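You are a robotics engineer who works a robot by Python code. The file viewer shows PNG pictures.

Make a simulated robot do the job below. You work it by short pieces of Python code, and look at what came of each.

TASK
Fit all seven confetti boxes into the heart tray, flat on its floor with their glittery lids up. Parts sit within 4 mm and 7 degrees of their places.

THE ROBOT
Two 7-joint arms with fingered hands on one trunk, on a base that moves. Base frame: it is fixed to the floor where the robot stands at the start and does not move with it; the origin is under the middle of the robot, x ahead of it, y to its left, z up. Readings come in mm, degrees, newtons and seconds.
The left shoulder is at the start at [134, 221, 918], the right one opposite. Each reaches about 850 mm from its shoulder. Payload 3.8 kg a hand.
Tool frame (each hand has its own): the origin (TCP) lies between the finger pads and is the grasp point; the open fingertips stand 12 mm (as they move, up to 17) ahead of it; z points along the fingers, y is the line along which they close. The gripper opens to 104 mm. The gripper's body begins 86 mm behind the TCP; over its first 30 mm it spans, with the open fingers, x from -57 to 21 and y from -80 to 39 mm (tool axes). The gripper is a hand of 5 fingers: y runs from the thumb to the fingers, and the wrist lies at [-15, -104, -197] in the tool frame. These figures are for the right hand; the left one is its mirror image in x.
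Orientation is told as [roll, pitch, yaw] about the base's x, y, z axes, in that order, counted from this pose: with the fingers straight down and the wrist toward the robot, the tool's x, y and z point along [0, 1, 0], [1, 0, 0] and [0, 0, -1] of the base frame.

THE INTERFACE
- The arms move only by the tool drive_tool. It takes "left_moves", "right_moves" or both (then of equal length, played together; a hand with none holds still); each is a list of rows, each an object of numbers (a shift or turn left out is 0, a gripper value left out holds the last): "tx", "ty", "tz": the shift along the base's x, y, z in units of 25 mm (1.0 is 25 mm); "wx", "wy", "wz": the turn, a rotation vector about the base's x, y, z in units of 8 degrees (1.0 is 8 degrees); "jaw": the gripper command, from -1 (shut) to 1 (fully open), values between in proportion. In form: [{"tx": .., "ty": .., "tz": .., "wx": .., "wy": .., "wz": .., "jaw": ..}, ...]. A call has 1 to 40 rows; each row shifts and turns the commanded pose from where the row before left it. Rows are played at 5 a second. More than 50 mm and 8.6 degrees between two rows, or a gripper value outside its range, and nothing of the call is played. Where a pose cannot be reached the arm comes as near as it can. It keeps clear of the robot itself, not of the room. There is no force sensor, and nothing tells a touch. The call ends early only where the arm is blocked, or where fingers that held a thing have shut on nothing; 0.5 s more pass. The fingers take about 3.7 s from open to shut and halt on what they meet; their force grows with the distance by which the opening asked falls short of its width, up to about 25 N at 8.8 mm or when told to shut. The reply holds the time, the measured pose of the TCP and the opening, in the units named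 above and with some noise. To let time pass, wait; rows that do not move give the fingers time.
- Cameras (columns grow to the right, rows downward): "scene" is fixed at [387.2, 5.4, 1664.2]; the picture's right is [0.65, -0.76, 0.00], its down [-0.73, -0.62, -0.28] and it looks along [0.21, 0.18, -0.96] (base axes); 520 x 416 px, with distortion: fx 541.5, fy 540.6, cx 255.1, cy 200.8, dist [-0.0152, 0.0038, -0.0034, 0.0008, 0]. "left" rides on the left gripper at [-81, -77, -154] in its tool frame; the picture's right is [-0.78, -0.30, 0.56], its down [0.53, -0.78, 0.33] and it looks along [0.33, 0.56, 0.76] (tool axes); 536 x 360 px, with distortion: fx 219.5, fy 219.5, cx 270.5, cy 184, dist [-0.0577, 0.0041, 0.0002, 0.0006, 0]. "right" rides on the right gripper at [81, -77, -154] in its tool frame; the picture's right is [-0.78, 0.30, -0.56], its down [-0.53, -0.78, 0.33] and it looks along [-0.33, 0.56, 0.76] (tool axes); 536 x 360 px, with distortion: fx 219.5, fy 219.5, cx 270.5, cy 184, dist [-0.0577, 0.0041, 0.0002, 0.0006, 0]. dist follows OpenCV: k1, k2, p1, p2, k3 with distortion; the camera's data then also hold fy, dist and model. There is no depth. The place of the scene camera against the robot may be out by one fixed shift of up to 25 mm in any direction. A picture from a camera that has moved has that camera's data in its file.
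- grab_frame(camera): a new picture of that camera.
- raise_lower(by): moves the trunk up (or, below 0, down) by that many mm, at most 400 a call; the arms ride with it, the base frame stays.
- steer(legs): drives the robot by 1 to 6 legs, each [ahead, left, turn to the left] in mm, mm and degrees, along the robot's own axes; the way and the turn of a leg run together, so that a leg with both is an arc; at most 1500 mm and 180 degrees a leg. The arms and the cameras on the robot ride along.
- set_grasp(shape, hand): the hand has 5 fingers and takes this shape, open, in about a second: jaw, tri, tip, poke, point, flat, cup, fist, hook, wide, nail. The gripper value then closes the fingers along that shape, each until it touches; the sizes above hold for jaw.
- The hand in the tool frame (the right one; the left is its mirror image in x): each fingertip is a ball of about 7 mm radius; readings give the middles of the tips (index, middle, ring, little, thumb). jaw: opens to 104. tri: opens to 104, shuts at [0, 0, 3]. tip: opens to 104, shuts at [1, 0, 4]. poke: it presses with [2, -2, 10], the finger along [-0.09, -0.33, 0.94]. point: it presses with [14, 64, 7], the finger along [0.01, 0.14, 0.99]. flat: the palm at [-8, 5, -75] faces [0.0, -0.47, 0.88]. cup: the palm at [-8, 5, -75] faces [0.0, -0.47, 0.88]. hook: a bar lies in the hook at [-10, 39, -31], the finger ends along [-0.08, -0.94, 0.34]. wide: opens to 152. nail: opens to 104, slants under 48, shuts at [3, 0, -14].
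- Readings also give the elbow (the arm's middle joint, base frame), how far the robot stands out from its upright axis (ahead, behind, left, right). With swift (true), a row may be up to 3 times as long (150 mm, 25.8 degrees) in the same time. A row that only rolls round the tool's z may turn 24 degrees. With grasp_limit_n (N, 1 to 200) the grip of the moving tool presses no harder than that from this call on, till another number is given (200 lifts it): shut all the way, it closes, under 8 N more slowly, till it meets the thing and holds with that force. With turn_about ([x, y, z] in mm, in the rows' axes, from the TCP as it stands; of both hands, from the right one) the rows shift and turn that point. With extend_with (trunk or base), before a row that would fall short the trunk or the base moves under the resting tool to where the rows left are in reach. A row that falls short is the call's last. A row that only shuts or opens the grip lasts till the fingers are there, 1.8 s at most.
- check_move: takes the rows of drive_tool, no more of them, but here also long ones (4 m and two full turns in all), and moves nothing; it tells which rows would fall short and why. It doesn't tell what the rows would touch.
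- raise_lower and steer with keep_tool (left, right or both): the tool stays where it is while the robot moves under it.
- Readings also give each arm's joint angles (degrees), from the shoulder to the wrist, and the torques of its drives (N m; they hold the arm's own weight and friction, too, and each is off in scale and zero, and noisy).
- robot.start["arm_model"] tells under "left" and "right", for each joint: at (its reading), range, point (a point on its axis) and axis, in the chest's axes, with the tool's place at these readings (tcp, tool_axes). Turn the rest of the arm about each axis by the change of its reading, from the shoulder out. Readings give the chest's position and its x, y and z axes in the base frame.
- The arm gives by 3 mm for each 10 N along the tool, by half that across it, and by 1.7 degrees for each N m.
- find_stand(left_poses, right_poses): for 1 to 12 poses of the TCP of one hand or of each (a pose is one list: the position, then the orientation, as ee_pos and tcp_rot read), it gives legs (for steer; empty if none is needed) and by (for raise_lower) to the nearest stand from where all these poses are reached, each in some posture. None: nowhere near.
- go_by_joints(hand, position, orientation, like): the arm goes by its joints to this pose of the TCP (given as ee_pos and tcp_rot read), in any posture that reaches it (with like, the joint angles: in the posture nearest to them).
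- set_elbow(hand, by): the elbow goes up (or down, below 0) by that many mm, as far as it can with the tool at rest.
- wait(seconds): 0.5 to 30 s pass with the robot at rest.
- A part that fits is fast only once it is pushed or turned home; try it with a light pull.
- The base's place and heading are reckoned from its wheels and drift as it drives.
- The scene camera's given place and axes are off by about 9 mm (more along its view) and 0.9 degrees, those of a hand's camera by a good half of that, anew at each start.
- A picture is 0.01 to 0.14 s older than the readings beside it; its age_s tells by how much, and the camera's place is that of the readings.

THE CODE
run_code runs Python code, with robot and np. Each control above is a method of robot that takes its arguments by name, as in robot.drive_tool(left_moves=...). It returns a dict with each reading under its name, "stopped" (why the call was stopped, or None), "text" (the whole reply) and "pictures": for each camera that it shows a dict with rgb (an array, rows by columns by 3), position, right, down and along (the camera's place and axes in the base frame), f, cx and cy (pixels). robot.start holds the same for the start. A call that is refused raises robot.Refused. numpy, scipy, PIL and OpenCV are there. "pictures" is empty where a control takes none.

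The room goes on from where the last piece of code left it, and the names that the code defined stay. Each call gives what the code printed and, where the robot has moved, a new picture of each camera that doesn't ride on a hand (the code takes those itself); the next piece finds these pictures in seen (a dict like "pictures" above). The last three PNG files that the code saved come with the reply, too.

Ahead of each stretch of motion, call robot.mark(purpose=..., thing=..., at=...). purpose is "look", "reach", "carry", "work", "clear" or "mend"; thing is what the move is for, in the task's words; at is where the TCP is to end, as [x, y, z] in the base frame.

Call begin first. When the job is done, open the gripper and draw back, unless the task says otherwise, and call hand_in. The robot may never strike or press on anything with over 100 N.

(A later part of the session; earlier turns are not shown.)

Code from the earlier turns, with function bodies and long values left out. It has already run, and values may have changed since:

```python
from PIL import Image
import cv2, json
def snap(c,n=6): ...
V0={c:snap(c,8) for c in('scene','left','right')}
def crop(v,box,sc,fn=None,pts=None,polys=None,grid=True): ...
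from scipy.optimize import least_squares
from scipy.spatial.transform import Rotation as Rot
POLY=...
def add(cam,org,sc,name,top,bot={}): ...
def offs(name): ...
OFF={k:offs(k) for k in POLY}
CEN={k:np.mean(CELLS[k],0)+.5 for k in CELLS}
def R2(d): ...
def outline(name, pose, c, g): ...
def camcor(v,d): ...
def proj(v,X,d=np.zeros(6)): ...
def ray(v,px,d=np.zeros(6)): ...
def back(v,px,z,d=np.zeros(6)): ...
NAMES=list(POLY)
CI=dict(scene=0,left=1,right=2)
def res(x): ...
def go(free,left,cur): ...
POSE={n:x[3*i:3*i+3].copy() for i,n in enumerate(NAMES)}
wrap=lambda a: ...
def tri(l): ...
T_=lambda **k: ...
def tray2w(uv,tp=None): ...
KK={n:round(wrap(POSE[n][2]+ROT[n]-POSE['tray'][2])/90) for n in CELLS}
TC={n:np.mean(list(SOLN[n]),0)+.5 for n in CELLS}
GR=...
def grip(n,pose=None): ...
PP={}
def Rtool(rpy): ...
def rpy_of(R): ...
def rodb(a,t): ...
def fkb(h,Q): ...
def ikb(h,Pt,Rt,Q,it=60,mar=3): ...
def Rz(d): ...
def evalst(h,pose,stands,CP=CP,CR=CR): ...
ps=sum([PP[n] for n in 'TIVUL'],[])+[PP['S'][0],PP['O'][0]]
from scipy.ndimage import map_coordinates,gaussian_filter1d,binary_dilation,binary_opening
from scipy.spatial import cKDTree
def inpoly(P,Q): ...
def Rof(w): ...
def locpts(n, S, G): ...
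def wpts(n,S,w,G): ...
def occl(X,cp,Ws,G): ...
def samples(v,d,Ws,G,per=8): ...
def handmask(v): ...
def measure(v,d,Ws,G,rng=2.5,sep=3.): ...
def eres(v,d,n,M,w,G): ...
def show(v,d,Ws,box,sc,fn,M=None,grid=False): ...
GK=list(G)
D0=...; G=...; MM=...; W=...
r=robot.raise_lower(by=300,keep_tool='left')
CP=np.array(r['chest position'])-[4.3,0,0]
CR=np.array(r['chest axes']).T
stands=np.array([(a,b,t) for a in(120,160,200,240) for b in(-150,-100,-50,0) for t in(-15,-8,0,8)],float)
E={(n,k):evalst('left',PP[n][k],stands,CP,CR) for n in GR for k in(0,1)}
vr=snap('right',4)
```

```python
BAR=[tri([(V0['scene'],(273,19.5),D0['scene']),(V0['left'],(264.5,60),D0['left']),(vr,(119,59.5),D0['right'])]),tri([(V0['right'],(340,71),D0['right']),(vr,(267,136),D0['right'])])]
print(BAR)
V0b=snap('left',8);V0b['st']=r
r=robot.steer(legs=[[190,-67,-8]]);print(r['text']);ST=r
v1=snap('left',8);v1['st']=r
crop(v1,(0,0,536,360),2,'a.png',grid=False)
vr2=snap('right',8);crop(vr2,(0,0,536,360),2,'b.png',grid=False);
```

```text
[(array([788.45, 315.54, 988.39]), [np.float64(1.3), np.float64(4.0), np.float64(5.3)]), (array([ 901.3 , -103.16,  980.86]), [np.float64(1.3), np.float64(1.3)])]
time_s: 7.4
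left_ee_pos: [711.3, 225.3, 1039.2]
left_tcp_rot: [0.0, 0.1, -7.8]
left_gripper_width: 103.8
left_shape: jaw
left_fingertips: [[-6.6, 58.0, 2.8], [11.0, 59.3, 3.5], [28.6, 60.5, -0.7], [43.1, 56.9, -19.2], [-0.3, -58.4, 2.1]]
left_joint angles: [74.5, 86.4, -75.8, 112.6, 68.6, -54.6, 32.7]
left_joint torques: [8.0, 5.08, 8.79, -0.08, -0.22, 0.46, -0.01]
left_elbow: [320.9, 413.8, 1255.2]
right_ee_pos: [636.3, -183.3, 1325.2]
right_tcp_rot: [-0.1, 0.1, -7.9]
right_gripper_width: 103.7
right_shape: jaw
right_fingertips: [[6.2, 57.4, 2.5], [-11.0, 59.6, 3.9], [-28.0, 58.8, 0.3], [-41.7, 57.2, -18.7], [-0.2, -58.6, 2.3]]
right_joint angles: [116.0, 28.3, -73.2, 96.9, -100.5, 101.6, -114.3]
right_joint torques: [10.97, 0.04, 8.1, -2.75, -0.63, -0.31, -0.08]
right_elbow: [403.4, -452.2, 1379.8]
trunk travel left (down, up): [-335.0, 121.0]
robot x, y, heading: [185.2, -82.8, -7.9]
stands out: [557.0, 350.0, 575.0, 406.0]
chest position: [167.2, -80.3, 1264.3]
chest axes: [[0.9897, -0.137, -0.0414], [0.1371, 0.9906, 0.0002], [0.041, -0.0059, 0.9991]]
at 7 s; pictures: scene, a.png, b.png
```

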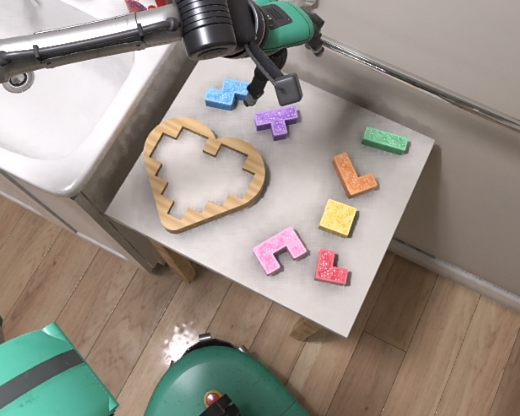

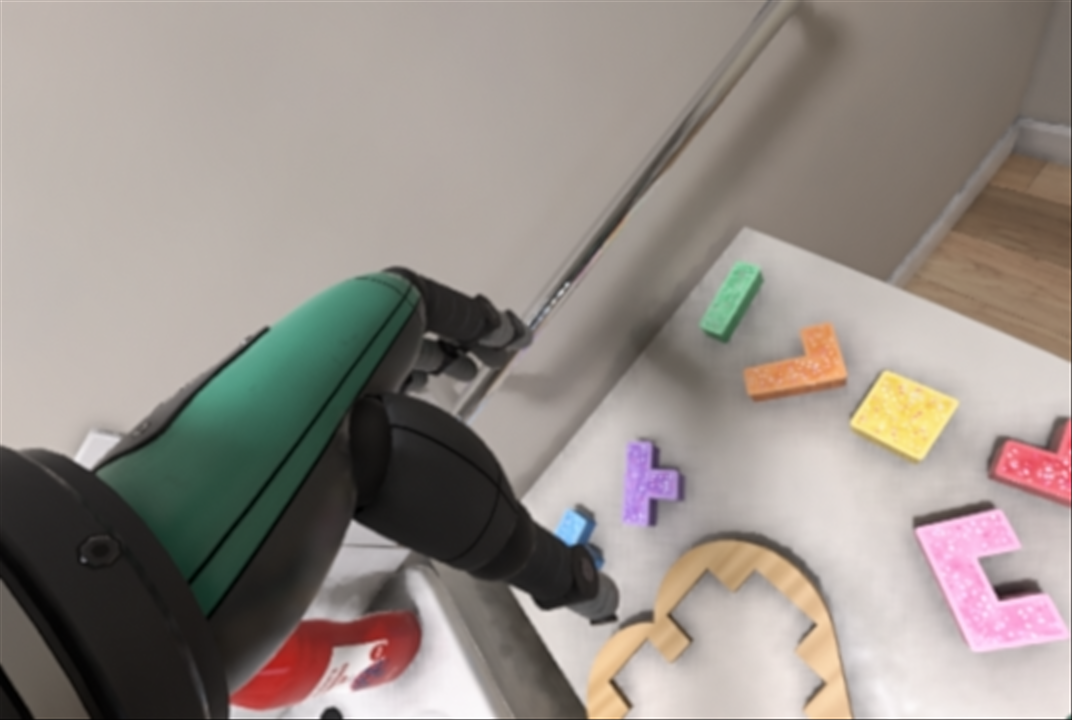

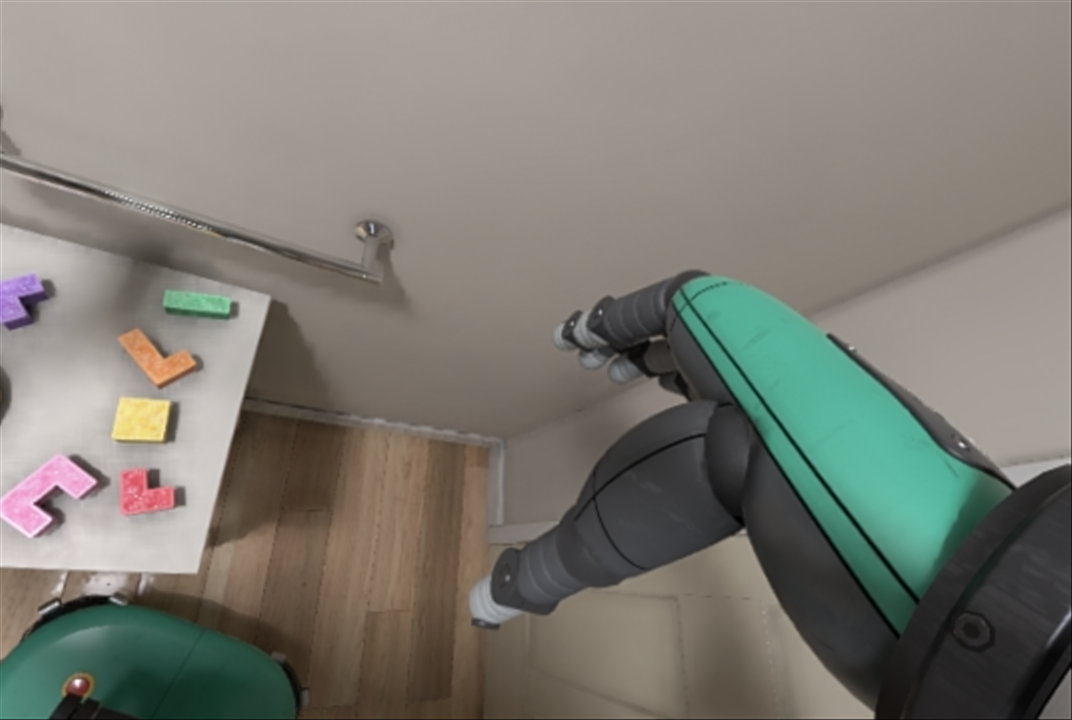

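```python
r=robot.set_grasp(shape='tip',hand='left');ST=r
def rep(r): print({k:r[k] for k in('stopped','time_s','left_ee_pos','left_tcp_rot','left_gripper_width','left_fingertips','left_joint angles','left_joint torques','left_elbow')})
rep(r)
v2=snap('left',8);v2['st']=r
PAR={'G':np.array([G[k] for k in GK]),'odo':np.zeros(3),'zt':np.array([W['T'][2]]),'ztray':np.array([W['tray'][2]]),'lev':np.zeros(2)}
PRI={'odo':(np.zeros(3),np.array([5,5,.5])),'lev':(np.zeros(2),np.array([.15,.15]))}
for c_ in CI: PAR['d'+c_]=D0[c_].copy();PRI['d'+c_]=(np.zeros(6),np.array([15,15,18,.8,.8,.8] if c_=='scene' else [3,3,4,.4,.4,.4]))
for n in NAMES: PAR[n+'0']=W[n][[0,1,5]].copy()
CUR={n:n+'0' for n in NAMES}   # key suffix: 0.. table, p.. in tray, h.. free 6-dof
VIEWS=[]
def objw(n,key,P):
    q=P[key];s=key[len(n)]
    if s=='h': return q
    z=P['ztray'][0] if n=='tray' else (P['ztray'][0]-P['G'][2]+P['G'][1] if s=='p' else P['zt'][0])
    return np.array([q[0],q[1],z,0,0,q[2]])
def objkeys(n,key):
    s=key[len(n)];return [key]+([] if s=='h' else ['ztray'] if (n=='tray' or s=='p') else ['zt'])
C0=np.array([600,200,800.])
def vnom(v,P):
    p,R=v['p'],v['R']
    if v['name']!='scene':
        e=P[v['key']];Re=Rot.from_rotvec(np.radians(e[3:])).as_matrix();p=p+e[:3];R=R@Re.T
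        if v['old']: Ro=Rz(P['odo'][2]);p=Ro@p+[P['odo'][0],P['odo'][1],0];R=R@Ro.T
    return dict(v,p=p,R=R)
def addview(v,old=False,sig=(.6,.1)):
    v['old']=old;v['key']='e%d'%len(VIEWS);v['objs']=dict(CUR);PAR[v['key']]=np.zeros(6);PRI[v['key']]=(np.zeros(6),np.array([sig[0]]*3+[sig[1]]*3));VIEWS.append(v);return v
def Wof(v,P=None): P=P or PAR;return {n:objw(n,k,P) for n,k in v['objs'].items()}
def remeas(v,rng=2,sep=3):
    v['M']=measure(vnom(v,PAR),PAR['d'+v['name']],Wof(v),dict(zip(GK,PAR['G'])),rng,sep)
def solve(views=None,free=None,its=4,sg=.35):
    global G
    views=views or VIEWS;blocks=[]
    for v in views:
        for n in v['M']: blocks.append((v,n,['G','d'+v['name']]+([v['key']]+(['odo'] if v['old'] else []) if v['name']!='scene' else [])+objkeys(n,v['objs'][n])))
    keys=sorted({k for b in blocks for k in b[2] if free is None or k in free});ix={};o=0
    for k in keys: ix[k]=np.arange(o,o+len(PAR[k]));o+=len(PAR[k])
    fr=lambda v,n,P:eres(vnom(v,P),P['d'+v['name']],n,v['M'][n],objw(n,v['objs'][n],P),dict(zip(GK,P['G'])))
    Js={}
    for it in range(its):
        Hh=np.eye(o)*1e-3;g=np.zeros(o);al=[]
        for bi,(v,n,ks) in enumerate(blocks):
            ks=[k for k in ks if k in ix];r0=fr(v,n,PAR);al.append(r0)
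            if not ks: continue
            if it==0:
                J=[]
                for k in ks:
                    for j in range(len(PAR[k])):
                        P=dict(PAR);P[k]=PAR[k].copy();P[k][j]+=1e-3;J.append((fr(v,n,P)-r0)/1e-3)
                Js[bi]=np.array(J).T
            J=Js[bi];w=1/(1+(r0/(v.get('cs',.35)))**2)/sg**2;I=np.concatenate([ix[k] for k in ks]);Hh[np.ix_(I,I)]+=J.T@(J*w[:,None]);g[I]+=J.T@(w*r0)
        for k in keys:
            if k in PRI: Hh[ix[k],ix[k]]+=1/PRI[k][1]**2;g[ix[k]]+=(PAR[k]-PRI[k][0])/PRI[k][1]**2
        dx=-np.linalg.solve(Hh,g)
        for k in keys: PAR[k]=PAR[k]+dx[ix[k]]
    G=dict(zip(GK,PAR['G']));sd=np.sqrt(np.diag(np.linalg.inv(Hh)));al=np.concatenate(al)
    return {k:sd[ix[k]] for k in keys},len(al),round(float(np.median(abs(al))),3)
def lock(v,extra=(),rngs=(5,3,2)):
    pr=PRI[v['key']];PRI[v['key']]=(np.zeros(6),np.array([5,5,5,.5,.5,.5]))
    for rg in rngs:
        v['cs']=max(.35,rg/3 if rg>2 else 0);remeas(v,rg,3);o=solve([v],[v['key'],*extra],6)
    PRI[v['key']]=pr;remeas(v,1.5,3);return o[1:],PAR[v['key']].round(2)
for c_ in V0: addview(V0[c_],True,(1,.15));remeas(V0[c_],1.5,2.5)
for v,old in((V0b,True),(vr,True),(v1,False),(vr2,False),(v2,False)): addview(v,old);print(lock(v))
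sd,n_,m_=solve(its=8);print(n_,m_)
for k in PAR:
    if k in sd: print(k,PAR[k],sd[k])
def sh(v,box=(0,0,536,360),sc=2.5,fn='a.png',grid=False): show(vnom(v,PAR),PAR['d'+v['name']],Wof(v),box,sc,fn,v.get('M'),grid)
sh(v2)
```

```text
{'stopped': None, 'time_s': 8.3, 'left_ee_pos': [711.3, 226.7, 1040.3], 'left_tcp_rot': [0.0, 0.0, -7.8], 'left_gripper_width': 97.8, 'left_fingertips': [[0.4, 57.9, 2.7], [8.5, -4.5, -41.7], [25.2, -7.3, -50.3], [37.3, -8.6, -55.8], [-0.3, -58.4, 2.1]], 'left_joint angles': [74.5, 86.4, -75.8, 112.7, 68.6, -54.6, 32.7], 'left_joint torques': [8.27, 4.74, 8.53, -0.15, -0.24, 0.48, -0.04], 'left_elbow': [323.5, 413.4, 1256.4]}
((537, 0.138), array([ 0.03, -0.12,  0.12,  0.03,  0.01, -0.  ]))
((267, 0.108), array([-0.5 , -0.85, -7.44,  0.01,  0.12, -0.11]))
((247, 0.294), array([ 8.4 , -2.6 , -3.12,  0.98,  1.44, -0.62]))
((169, 0.105), array([ -6.71,   3.65, -10.59,   0.33,   0.21,   0.16]))
((231, 0.303), array([ 4.27, -8.79, -5.89,  1.77,  0.82, -0.45]))
3295 0.127
G [25.75 23.35 11.99 -0.   -0.1  -0.61  0.17  1.01  1.74] [0.11 0.18 0.81 0.06 0.06 0.08 0.14 0.24 0.54]
odo [-3.09 -4.76  0.48] [1.31 1.59 0.09]
zt [796.2] [3.26]
ztray [800.48] [3.24]
dscene [ -6.88  -8.87 -12.82  -1.39  -0.4    0.51] [2.84 2.7  3.08 0.11 0.13 0.25]
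dleft [-0.66  0.83  1.96 -0.27 -0.31 -0.26] [2.2  2.2  2.69 0.16 0.12 0.2 ]
dright [2.79 0.21 0.93 0.24 0.   0.29] [2.25 2.19 2.63 0.16 0.12 0.2 ]
tray0 [579.94 299.4  -74.64] [2.63 2.53 0.26]
S0 [731.48 365.41 -62.07] [2.86 2.75 0.31]
T0 [747.88 262.76 -37.38] [2.68 2.55 0.29]
I0 [845.42  91.48 -67.39] [2.67 2.48 0.29]
L0 [751.27  92.26 -28.71] [2.51 2.33 0.29]
O0 [675.27  66.03 -70.15] [2.42 2.25 0.31]
U0 [566.88 107.09 -18.47] [2.39 2.26 0.27]
V0 [596.52  21.76 -60.95] [2.38 2.22 0.33]
e1 [-0.89  0.57  1.41 -0.18 -0.3   0.16] [0.55 0.61 0.47 0.08 0.08 0.08]
e2 [ 1.59 -1.05  0.72 -0.06 -0.17 -0.18] [0.78 0.77 0.95 0.08 0.09 0.08]
e3 [-0.79  0.43  1.52 -0.15 -0.29  0.15] [0.5  0.51 0.42 0.07 0.07 0.07]
e4 [ 0.49 -0.32  0.03 -0.1  -0.12 -0.25] [0.54 0.55 0.55 0.07 0.07 0.08]
e5 [ 0.52 -0.18 -0.65  0.14  0.2  -0.13] [0.5  0.51 0.4  0.08 0.07 0.07]
e6 [-0.94  0.73 -0.24  0.14  0.2   0.34] [0.57 0.56 0.55 0.08 0.08 0.08]
e7 [ 0.46 -0.5  -1.44  0.13  0.19 -0.12] [0.5  0.51 0.4  0.08 0.08 0.07]
at 9 s; pictures: scene, a.png
```

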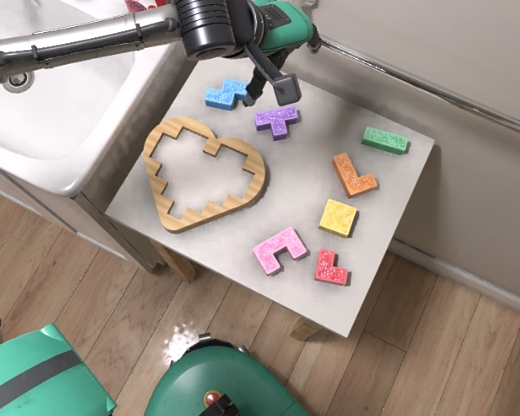

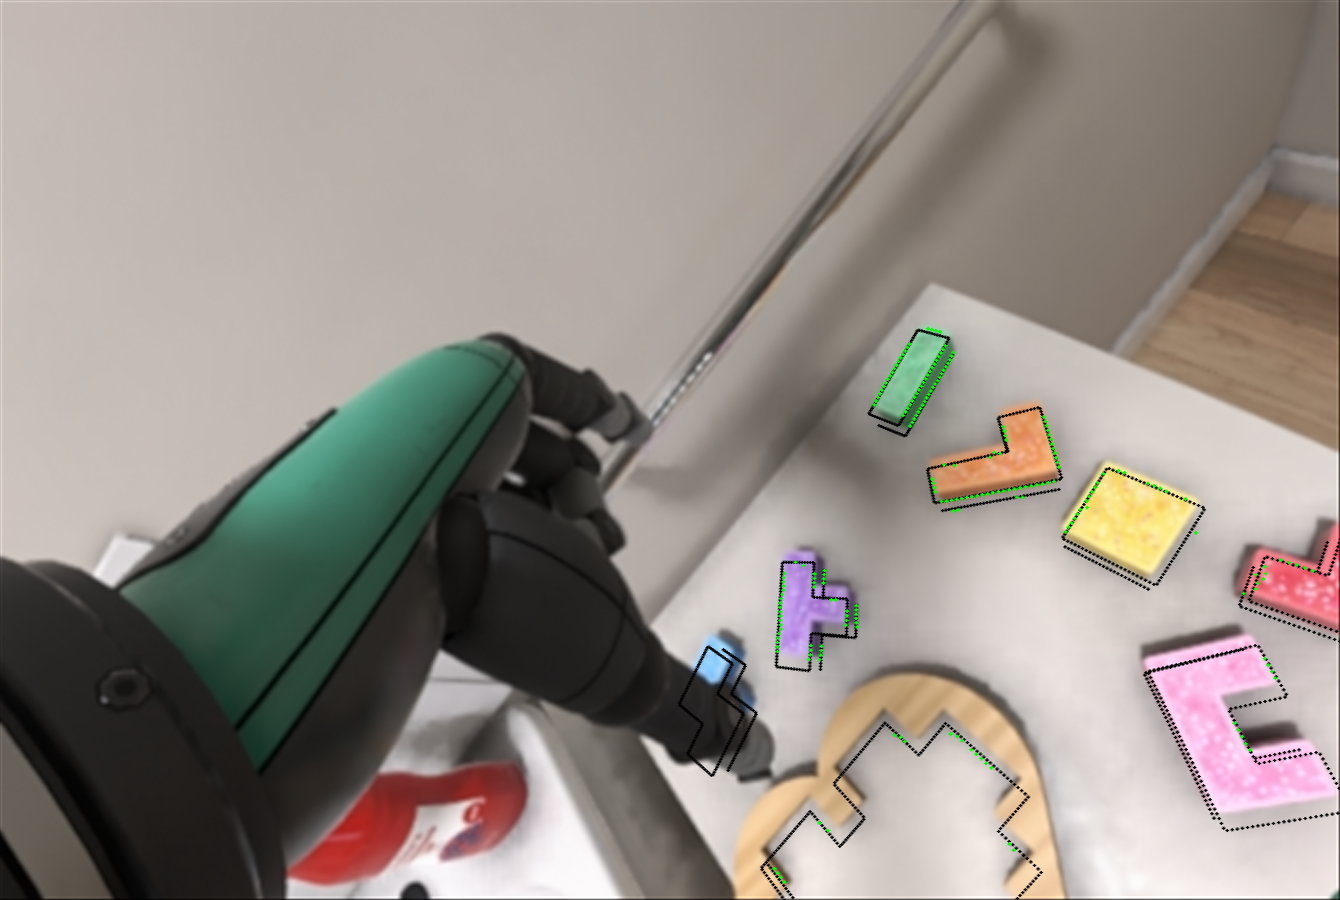

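```python
def gradimg(v):
    im=cv2.GaussianBlur(v['img'],(0,0),1.2);return cv2.Sobel(im,-1,1,0)/8,cv2.Sobel(im,-1,0,1)/8
def coarse(v,R=18,st=2,only=None):
    vn=vnom(v,PAR);d=PAR['d'+v['name']];Ws=Wof(v);sm=samples(vn,d,Ws,G,4);ns=[n for n in sm if only is None or n in only]
    X=np.concatenate([wpts(n,sm[n][0],Ws[n],G) for n in ns]);nr=np.concatenate([sm[n][2] for n in ns]);gx,gy=gradimg(v);hm=handmask(v);gx[hm]=0;gy[hm]=0;best=(-1,)
    for a in np.arange(-R,R+.1,st):
        for b in np.arange(-R,R+.1,st):
            p=proj(vn,X+[a,b,0],d).round().astype(int);k=(p[:,0]>=0)&(p[:,0]<gx.shape[1])&(p[:,1]>=0)&(p[:,1]<gx.shape[0]);p=p[k]
            s=np.minimum(np.linalg.norm(gx[p[:,1],p[:,0]]*nr[k,:1]+gy[p[:,1],p[:,0]]*nr[k,1:],axis=1),25).sum();best=max(best,(s,a,b))
    return np.array([best[1],best[2],0])
for v in (v1,v2,vr2):
    o=coarse(v);PAR[v['key']][:3]-=o;print(o,lock(v,rngs=(3,2,2)))
PRI['odo']=(np.zeros(3),np.array([10,10,1.]))
for k in range(2):
    sd,n_,m_=solve(its=15);print(n_,m_)
    for v in VIEWS: remeas(v,1.5,2.5)
for k in PAR:
    if k in sd: print(k,PAR[k],sd[k])
sh(v2)
```

```text
[ 6. -4.  0.] ((430, 0.119), array([-9.19,  5.57,  3.4 , -0.24, -0.22,  0.67]))
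[ 6. -4.  0.] ((427, 0.116), array([-9.49,  4.33,  2.97, -0.13, -0.22,  0.73]))
[0. 0. 0.] ((169, 0.087), array([-5.63,  3.12, -1.59, -0.02, -0.2 ,  0.35]))
3696 0.096
4335 0.096
G [25.86 23.69 12.18 -0.13  0.01 -0.65  0.42  0.84  1.74] [0.1  0.17 0.66 0.04 0.05 0.07 0.07 0.06 0.42]
odo [ 2.75 -2.85 -0.07] [1.26 1.54 0.09]
zt [793.05] [3.24]
ztray [797.2] [3.22]
dscene [  1.04  -9.3  -11.39  -1.59  -0.33   0.13] [2.7  2.5  2.99 0.08 0.11 0.25]
dleft [-2.48  2.64  0.98 -0.29 -0.18  0.09] [2.2  2.2  2.69 0.16 0.11 0.2 ]
dright [ 2.85  1.52  3.62  0.08 -0.03  0.14] [2.25 2.19 2.63 0.16 0.12 0.2 ]
tray0 [588.89 297.99 -75.03] [2.62 2.48 0.26]
S0 [741.38 363.4  -62.49] [2.86 2.69 0.3 ]
T0 [757.15 260.17 -37.48] [2.67 2.51 0.29]
I0 [853.48  87.45 -67.54] [2.65 2.48 0.29]
L0 [759.49  89.02 -28.98] [2.5  2.32 0.28]
O0 [682.67  62.99 -70.49] [2.41 2.23 0.29]
U0 [574.17 104.77 -18.9 ] [2.38 2.23 0.27]
V0 [603.45  19.02 -61.2 ] [2.37 2.2  0.31]
e1 [ 0.03  0.21 -0.3  -0.04 -0.01  0.01] [0.55 0.59 0.43 0.07 0.07 0.08]
e2 [ 0.74  0.06  0.31 -0.03 -0.05  0.05] [0.75 0.74 0.95 0.08 0.08 0.08]
e3 [-0.02  0.18 -0.15 -0.03 -0.    0.02] [0.5  0.5  0.39 0.06 0.06 0.07]
e4 [-0.24 -0.29  0.21 -0.03  0.02 -0.05] [0.54 0.54 0.53 0.07 0.07 0.07]
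e5 [ 0.04  0.2   0.32  0.   -0.01 -0.04] [0.47 0.47 0.36 0.07 0.07 0.07]
e6 [ 0.02  0.12 -0.34  0.03  0.    0.03] [0.56 0.56 0.53 0.07 0.08 0.08]
e7 [-0.09 -0.31 -0.06  0.02  0.01  0.01] [0.47 0.47 0.36 0.07 0.07 0.07]
at 9 s; pictures: a.png
```

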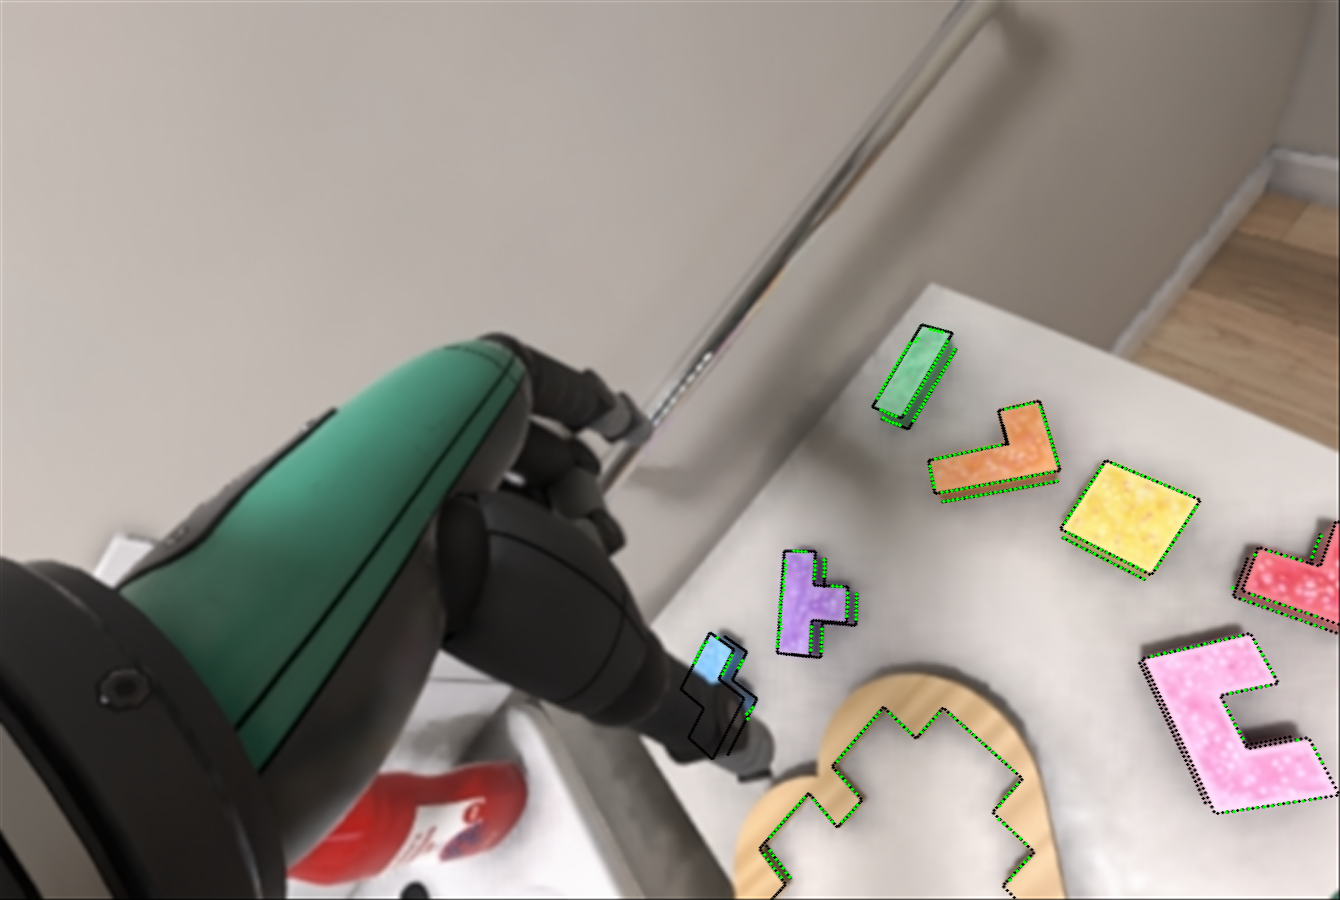

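```python
def VD(v,px): return (vnom(v,PAR),px,PAR['d'+v['name']])
def getbar():
    a=tri([VD(V0['scene'],(273,19.5)),VD(V0['left'],(264.5,60)),VD(vr,(119,59.5))]);b=tri([VD(V0['right'],(340,71)),VD(vr,(267,136)),VD(vr2,(190,139))]);print(a,b);return np.array([a[0],b[0]])
BAR=getbar()
print(proj(*VD(v2,BAR[0]+np.linspace(0,1,6)[:,None]*(BAR[1]-BAR[0])))*2.5)
print('bottle base',tri([VD(V0['scene'],(155,26)),VD(vr,(30,58)),VD(v2,(210,320))]))
print('bottle top',tri([VD(V0['left'],(138,136)),VD(v2,(50,300))]))
p_,D_=ray(*VD(V0['left'],(138,136)));print([ (p_+D_[0]*(z-p_[2])/D_[0,2]).round() for z in(1000,1050,1080,1100)])
print('sink far corner',tri([VD(V0['scene'],(191,8)),VD(vr,(55,50)),VD(v2,(212,280))]), tri([VD(V0['scene'],(73,197.5)),VD(V0['left'],(343,307))]))
CMD=dict(p=np.array([711.3,226.0,1039.8]),rpy=np.array([0,0,-7.85]),jaw=1.)
def Wn(n): return objw(n,CUR[n],PAR)
def tray2w(uv,off=(0,0)): t=Wn('tray');return ((np.array(uv)-3.5)*G['c']+off)@R2(t[5]).T+t[:2]
def gripat(n):
    w=Wn(n);uv,a,_=GR[n];loc=(np.array(uv)-TC[n])*G['c']@R2(-90*KK[n]).T
    return np.r_[loc@R2(w[5]).T+w[:2],w[2]],wrap(w[5]+a-90*KK[n])
from scipy.interpolate import PchipInterpolator
def plan(wps,v=32,w=7.5,minrows=2,jaw=None,jawfrom=0):
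    # wps: list of [x,y,z,roll,pitch,yaw]; smooth path with eased speed
    Pn=np.array([np.r_[CMD['p'],CMD['rpy']]]+[np.array(q,float) for q in wps]);d=np.diff(Pn,axis=0)
    L=np.maximum(np.linalg.norm(d[:,:3],axis=1)/v,np.linalg.norm(d[:,3:],axis=1)/w)+1e-6;s=np.r_[0,np.cumsum(L)];f=PchipInterpolator(s,Pn) if len(Pn)>2 else (lambda t:Pn[0]+np.outer(t/s[-1],d[0]))
    ss=np.linspace(0,s[-1],400);dd=np.diff(f(ss),axis=0);al=np.r_[0,np.cumsum(np.maximum(np.linalg.norm(dd[:,:3],axis=1)/v,np.linalg.norm(dd[:,3:],axis=1)/w)+1e-9)]
    N=max(minrows,int(np.ceil(al[-1]+(1.6 if al[-1]>1.5 else 0))));k=np.arange(N);sp=np.minimum(1,np.minimum(k+1,N-k)/2.6);t=np.r_[0,np.cumsum(sp)]/sp.sum()
    Q=f(np.interp(t*al[-1],al,ss));rows=[]
    for i,(a,b) in enumerate(zip(Q[:-1],Q[1:])):
        dv=(b[:3]-a[:3])/25;rv=np.degrees(Rot.from_matrix(Rtool(b[3:])@Rtool(a[3:]).T).as_rotvec())/8
        row=dict(zip(('tx','ty','tz','wx','wy','wz'),map(float,np.r_[dv,rv])))
        if jaw is not None and i>=min(jawfrom,N-1): row['jaw']=float(jaw)
        rows.append(row)
    return rows,Q
SPH=[((15,-104+.6*t,-197+.8*t),48 if t<50 else 40) for t in range(-60,90,15)]+[((x_,y_,z_),18) for x_ in(-5,20,40) for y_,z_ in((-15,-110),(5,-92),(22,-70))]+[((0,40,-40),14),((0,50,-5),14),((-81,-77,-154),32),((-88,-90,-172),32)]
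def barclear(Q):
    u=BAR[1]-BAR[0];o=[]
    for q in Q:
        X=np.array([s[0] for s in SPH])@Rtool(q[3:]).T+q[:3];t=np.clip((X-BAR[0])@u/(u@u),0,1);o.append((np.linalg.norm(X-BAR[0]-t[:,None]*u,axis=1)-[s[1] for s in SPH]).min()-8)
    return np.round(o)
LOG=[]
def move(wps,**k):
    global ST
    rows,Q=plan(wps,**k);r=robot.drive_tool(left_moves=rows);ST=r;CMD['p']=Q[-1,:3].copy();CMD['rpy']=Q[-1,3:].copy()
    e=np.array(r['left_ee_pos'])-CMD['p'];er=wrap(np.array(r['left_tcp_rot'])-CMD['rpy']);LOG.append((Q[-1],e,er,r))
    print(len(rows),'rows; stopped',r['stopped'],'cmd',Q[-1],'err',e,er,'w',r['left_gripper_width'],'q',r['left_joint angles'],'tq',r['left_joint torques'],'tips',r['left_fingertips'][0],r['left_fingertips'][4],'chest',r['chest position']);return r
def jawof(wd): return wd/104*2-1
g,yw=gripat('T');print(g,yw)
wps=[[700,222,985,0,0,15],[g[0]-25,g[1]-15,g[2]+85,0,0,yw]]
rows,Q=plan(wps,jaw=jawof(76));print(barclear(Q),barclear([np.r_[g,0,0,yw]]));print(robot.check_move(left_moves=rows)['text'])
for n in GR:
    g_,y_=gripat(n);print(n,g_,y_,barclear([np.r_[g_+[0,0,dz],0,0,y_] for dz in(0,20,40)]))
```

```text
(array([802.85, 315.3 , 980.13]), [np.float64(1.3), np.float64(1.7), np.float64(0.9)]) (array([ 904.19, -110.56,  981.01]), [np.float64(1.0), np.float64(0.8), np.float64(1.4)])
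[[ 559.01  542.56]
 [ 654.04  420.06]
 [ 755.21  290.44]
 [ 859.72  157.4 ]
 [ 964.07   25.53]
 [1064.77 -100.78]]
bottle base (array([736.33, 519.28, 853.5 ]), [np.float64(6.1), np.float64(5.7), np.float64(0.5)])
bottle top (array([ 820.99,  606.86, 1062.32]), [np.float64(21.2), np.float64(21.2)])
[array([ 928.,  689., 1000.]), array([ 794.,  588., 1050.]), array([ 713.,  527., 1080.]), array([ 659.,  487., 1100.])]
sink far corner (array([818.76, 518.8 , 824.74]), [np.float64(2.6), np.float64(5.0), np.float64(3.1)]) (array([413.35, 424.47, 805.31]), [np.float64(0.6), np.float64(0.6)])
[753.22 255.04 793.05] 52.5206491453728
[68. 65. 60. 54. 50. 50. 53. 54. 55. 52. 51.] [38.]
every row is in reach
left fingertips at the last pose, as now bent (base frame): [[763.0, 286.0, 877.0], [720.0, 242.0, 926.0], [703.0, 249.0, 934.0], [695.0, 256.0, 940.0], [692.0, 192.0, 877.0]]
T [753.22 255.04 793.05] 52.5206491453728 [38. 32. 31.]
I [853.48  87.45 793.05] 22.45924454423033 [30. 23. 15.]
V [604.32  26.38 793.05] 28.79922148632886 [239. 231. 224.]
U [577.52 114.55 793.05] -108.89630125060997 [131. 138. 146.]
L [756.96  97.81 793.05] 61.02060879628158 [52. 48. 47.]
O [686.56  52.03 793.05] 19.513186648748103 [166. 154. 144.]
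S [725.09 369.49 793.05] -62.48706329848308 [98. 83. 70.]
at 11 s; pictures: scene
```

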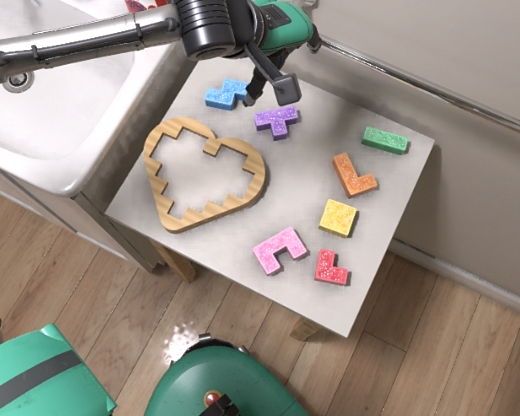

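```python
robot.mark(purpose='reach',thing='purple T confetti box',at=g.tolist())
r=move(wps,jaw=jawof(78))
def look(fit=True,**k):
    v=snap('left',8);v['st']=ST;v['cmd']=np.r_[CMD['p'],CMD['rpy']];addview(v)
    if fit: print('lock',lock(v,**k))
    return v
def full(keys=('G','zt','ztray','dleft'),its=10):
    sd,n_,m_=solve(its=its);print(n_,m_)
    for k in keys: print(k,PAR[k],sd.get(k))
v3=look(False);o=coarse(v3,10,1);PAR[v3['key']][:3]-=o;print(o,lock(v3,rngs=(3,2,2)));full(('G','zt','ztray','dleft','T0',v3['key']))
sh(v3)
```

```text
10 rows; stopped None cmd [728.22 240.04 878.05   0.     0.    52.52] err [-1.32 -0.64  1.25] [0.2  0.1  0.08] w 80.9 q [62.4, 62.7, -83.2, 96.5, 36.4, -79.2, 105.6] tq [10.84, 6.64, 7.38, 0.81, -0.59, -0.06, -0.03] tips [-0.1, 45.7, 3.8] [0.0, -47.6, 3.3] chest [165.2, -79.3, 1264.2]
[ 2. -1.  0.] ((269, 0.153), array([-1.8 ,  1.11,  1.29,  0.1 ,  0.08,  0.07]))
4645 0.099
G [25.98 23.75 11.47 -0.13 -0.05 -0.64  0.39  0.82  1.19] [0.07 0.15 0.39 0.04 0.04 0.06 0.07 0.06 0.26]
zt [790.38] [2.78]
ztray [794.52] [2.77]
dleft [-3.36  2.44  2.79 -0.28 -0.21  0.04] [1.57 1.12 1.96 0.14 0.1  0.19]
T0 [758.88 261.35 -37.57] [0.84 0.86 0.26]
e8 [-0.06  0.06  0.43  0.09  0.07  0.04] [0.58 0.58 0.46 0.07 0.07 0.06]
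at 14 s; pictures: scene, a.png
```

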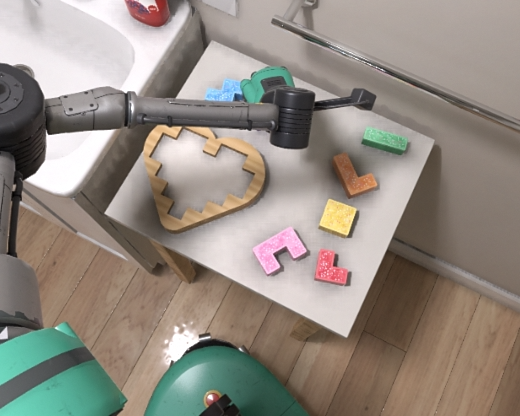

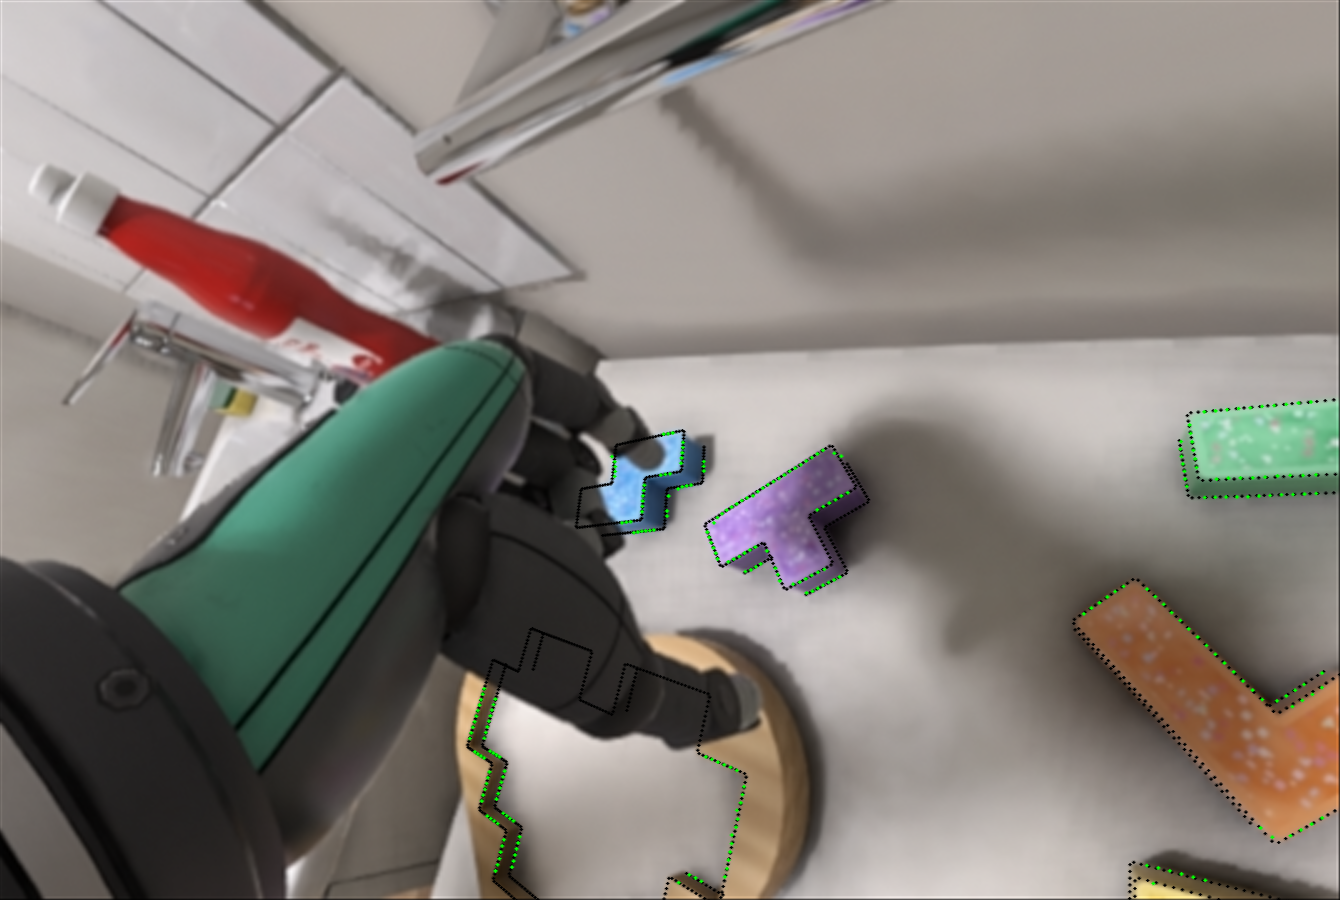

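```python
RC=np.array([[-0.7755,-0.296,0.5578],[0.535,-0.7764,0.3326],[0.3345,0.5566,0.7605]]);U_,_,Vt_=np.linalg.svd(RC);RC=U_@Vt_
def toolcam(v): return dict(v,p=np.array([-81,-77,-154.]),R=RC)
def ball(v,X,r=7,d=None):
    d=PAR['dleft'] if d is None else d;tc=toolcam(v);cp,_=camcor(tc,d);u=X-cp;u/=np.linalg.norm(u);a=np.cross(u,[0,0,1]);a/=np.linalg.norm(a);b=np.cross(u,a);t=np.linspace(0,2*np.pi,40)[:,None]
    return proj(tc,X+r*(a*np.cos(t)+b*np.sin(t)),d)
def tipsimg(v,sc=12,hw=22):
    o=[]
    for i in(0,4):
        X=np.array(v['st']['left_fingertips'][i]);b=ball(v,X);c_=b.mean(0).round()
        o.append(crop(dict(img=255*(v['img']/255)**.6),(c_[0]-hw,c_[1]-hw,c_[0]+hw,c_[1]+hw),sc,polys=[(b,(255,0,0))]))
    return np.vstack(o)
Image.fromarray(np.hstack([tipsimg(V0b),tipsimg(v2),tipsimg(v3)])).save('a.png')
for v in(V0b,v1,v2,v3):
    Rt=Rtool(v['st']['left_tcp_rot']);print(Rt.T@(v['p']-v['st']['left_ee_pos']),np.degrees(Rot.from_matrix(v['R']@Rt@RC.T).as_rotvec()))
print('bottle top',tri([VD(V0['left'],(136,135)),VD(v3,(14,71))]),'bar end',proj(*VD(v3,BAR[0]))*2.5)
```

```text
[ -80.8  -75.2 -153.8] [0.05 0.03 0.02]
[ -80.79  -75.7  -153.77] [0.01 0.02 0.01]
[ -80.81  -76.26 -153.65] [ 0.   -0.06  0.01]
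[ -80.73  -76.1  -153.35] [-0.   -0.22  0.09]
bottle top (array([ 747.59,  554.39, 1069.34]), [np.float64(0.5), np.float64(0.5)]) bar end [[432.9  161.98]]
at 14 s; pictures: a.png
```

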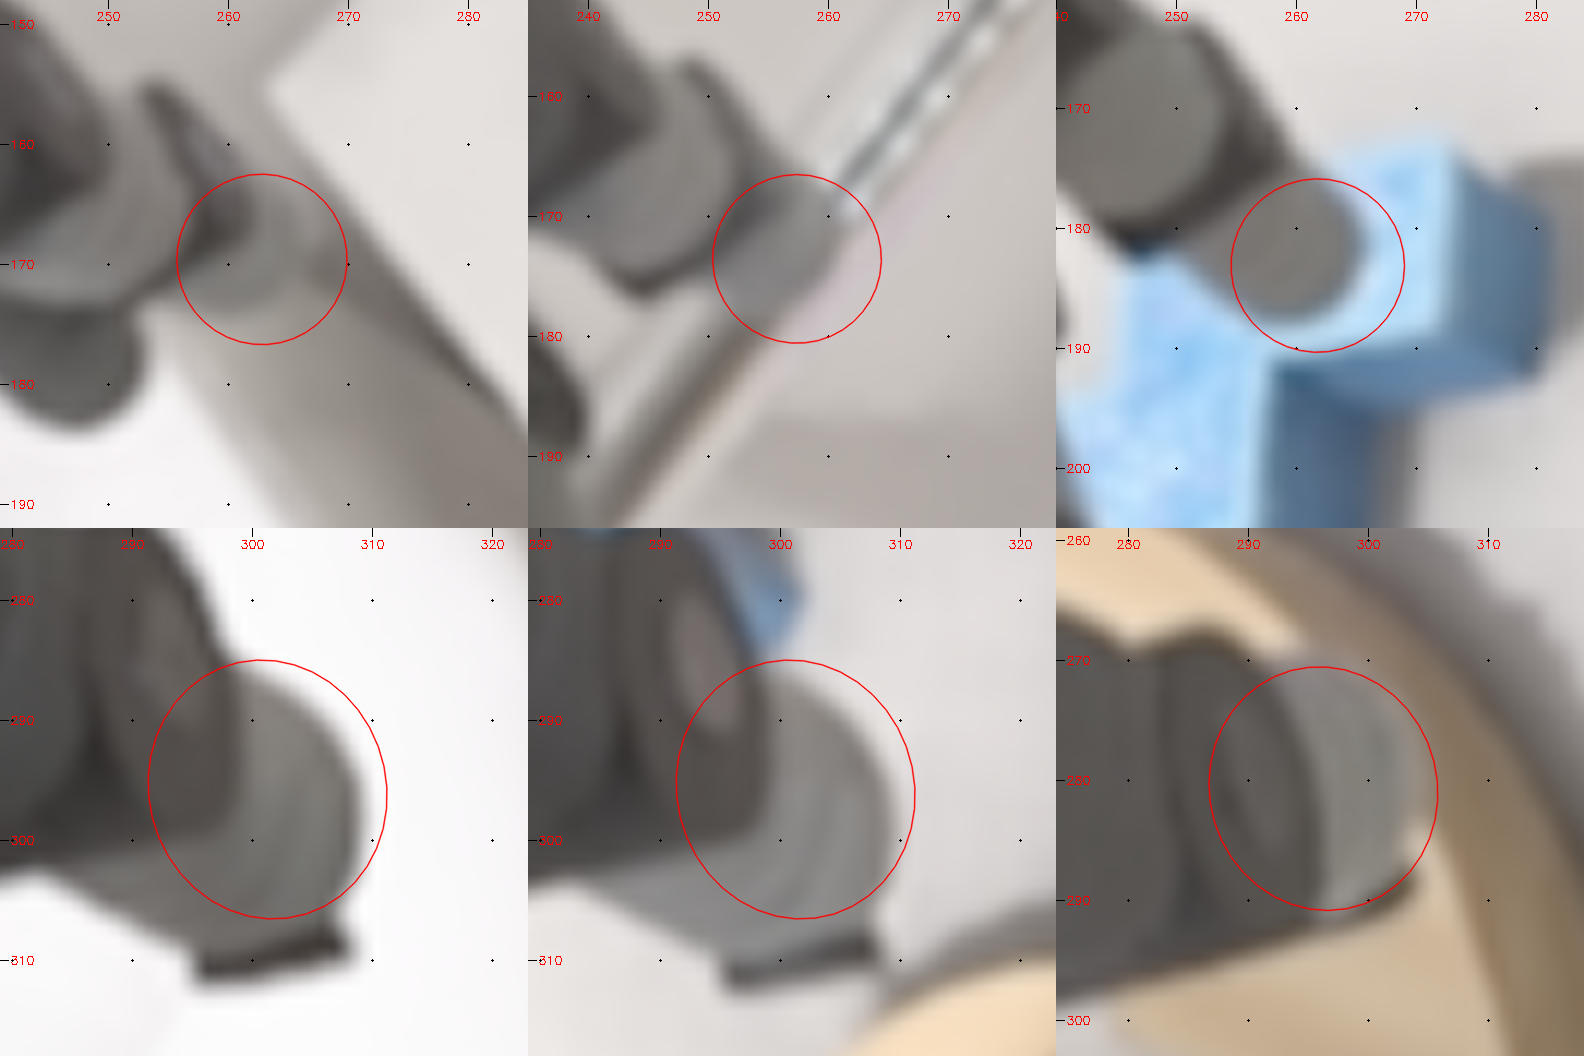

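```python
def toolcam(v): return dict(v,p=np.array([-80.8,-76.5,-153.7]),R=RC)
TIPOBS=[((-.1,45.7,3.8),(259.0,181.3),(.5,.5)),((.4,57.9,2.7),(254.6,171.7),(1,1)),((-.3,-58.4,2.1),(298.4,296.5),(.8,2))]
PRI['dleft']=(np.zeros(6),np.array([4,4,6,.4,.4,.4]))
def tipres(d): return np.concatenate([(proj(toolcam(v3),np.array(X),d)[0]-p)/s for X,p,s in TIPOBS])
def solve(views=None,free=None,its=4,sg=.35):
    global G
    views=views or VIEWS;blocks=[]
    for v in views:
        for n in v['M']: blocks.append((v,n,['G','d'+v['name']]+([v['key']]+(['odo'] if v['old'] else []) if v['name']!='scene' else [])+objkeys(n,v['objs'][n])))
    keys=sorted({k for b in blocks for k in b[2] if free is None or k in free});ix={};o=0
    for k in keys: ix[k]=np.arange(o,o+len(PAR[k]));o+=len(PAR[k])
    fr=lambda v,n,P:eres(vnom(v,P),P['d'+v['name']],n,v['M'][n],objw(n,v['objs'][n],P),dict(zip(GK,P['G'])))
    Js={}
    for it in range(its):
        Hh=np.eye(o)*1e-3;g=np.zeros(o);al=[]
        for bi,(v,n,ks) in enumerate(blocks):
            ks=[k for k in ks if k in ix];r0=fr(v,n,PAR);al.append(r0)
            if not ks: continue
            if it==0:
                J=[]
                for k in ks:
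                    for j in range(len(PAR[k])):
                        P=dict(PAR);P[k]=PAR[k].copy();P[k][j]+=1e-3;J.append((fr(v,n,P)-r0)/1e-3)
                Js[bi]=np.array(J).T
            J=Js[bi];w=1/(1+(r0/(v.get('cs',.35)))**2)/sg**2;I=np.concatenate([ix[k] for k in ks]);Hh[np.ix_(I,I)]+=J.T@(J*w[:,None]);g[I]+=J.T@(w*r0)
        for k in keys:
            if k in PRI: Hh[ix[k],ix[k]]+=1/PRI[k][1]**2;g[ix[k]]+=(PAR[k]-PRI[k][0])/PRI[k][1]**2
        if 'dleft' in ix:
            r0=tipres(PAR['dleft']);J=np.array([(tipres(PAR['dleft']+e*1e-3)-r0)/1e-3 for e in np.eye(6)]).T;I=ix['dleft'];Hh[np.ix_(I,I)]+=J.T@J;g[I]+=J.T@r0
        dx=-np.linalg.solve(Hh,g)
        for k in keys: PAR[k]=PAR[k]+dx[ix[k]]
    G=dict(zip(GK,PAR['G']));sd=np.sqrt(np.diag(np.linalg.inv(Hh)));al=np.concatenate(al)
    return {k:sd[ix[k]] for k in keys},len(al),round(float(np.median(abs(al))),3)
full(('G','zt','ztray','dleft','T0',v3['key']));print(tipres(PAR['dleft']))
g,yw=gripat('T');print(g,yw)
r=move([[g[0],g[1],g[2]+24,0,0,yw]],v=20)
v4=look();full(('G','zt','ztray','dleft','T0',v4['key']));print(tipres(PAR['dleft']))
sh(v4);sh(v4,(220,140,380,310),7,'b.png',True)
```

```text
4645 0.099
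G [26.   23.78 11.48 -0.13 -0.05 -0.65  0.39  0.82  1.19] [0.07 0.15 0.39 0.04 0.04 0.06 0.07 0.06 0.26]
zt [785.64] [1.3]
ztray [789.78] [1.3]
dleft [-0.8   4.1   6.04 -0.26 -0.21  0.06] [0.41 0.58 1.12 0.13 0.09 0.16]
T0 [758.68 261.38 -37.54] [0.65 0.7  0.24]
e8 [-0.07  0.18  0.36  0.1   0.07  0.04] [0.53 0.49 0.45 0.07 0.07 0.06]
[ 0.16  0.26  0.09  0.06  0.06 -0.15]
[754.72 256.23 785.64] 52.455674445225895
6 rows; stopped None cmd [754.72 256.23 809.64   0.     0.    52.46] err [-0.52 -1.53 -0.54] [0.   0.2  0.04] w 80.9 q [57.6, 54.3, -83.9, 79.4, 33.4, -68.9, 104.4] tq [11.24, 7.18, 6.69, 0.67, -0.59, -0.12, 0.05] tips [-0.1, 45.7, 3.8] [0.0, -47.6, 3.3] chest [165.3, -79.3, 1264.2]
lock ((178, 0.142), array([-1.54, -0.97,  0.04,  0.2 , -0.04,  0.05]))
4818 0.1
G [26.03 23.82 11.57 -0.12 -0.08 -0.68  0.38  0.79  1.18] [0.06 0.14 0.26 0.04 0.04 0.06 0.06 0.06 0.2 ]
zt [784.8] [1.07]
ztray [789.16] [1.07]
dleft [-0.73  4.22  6.36 -0.27 -0.18  0.04] [0.4  0.57 1.04 0.12 0.09 0.16]
T0 [759.25 261.87 -37.55] [0.53 0.63 0.23]
e9 [-0.66 -0.26  0.01  0.03  0.04  0.07] [0.42 0.41 0.43 0.07 0.06 0.05]
[ 0.21  0.06  0.11 -0.05  0.21 -0.11]
at 16 s; pictures: scene, a.png, b.png
```

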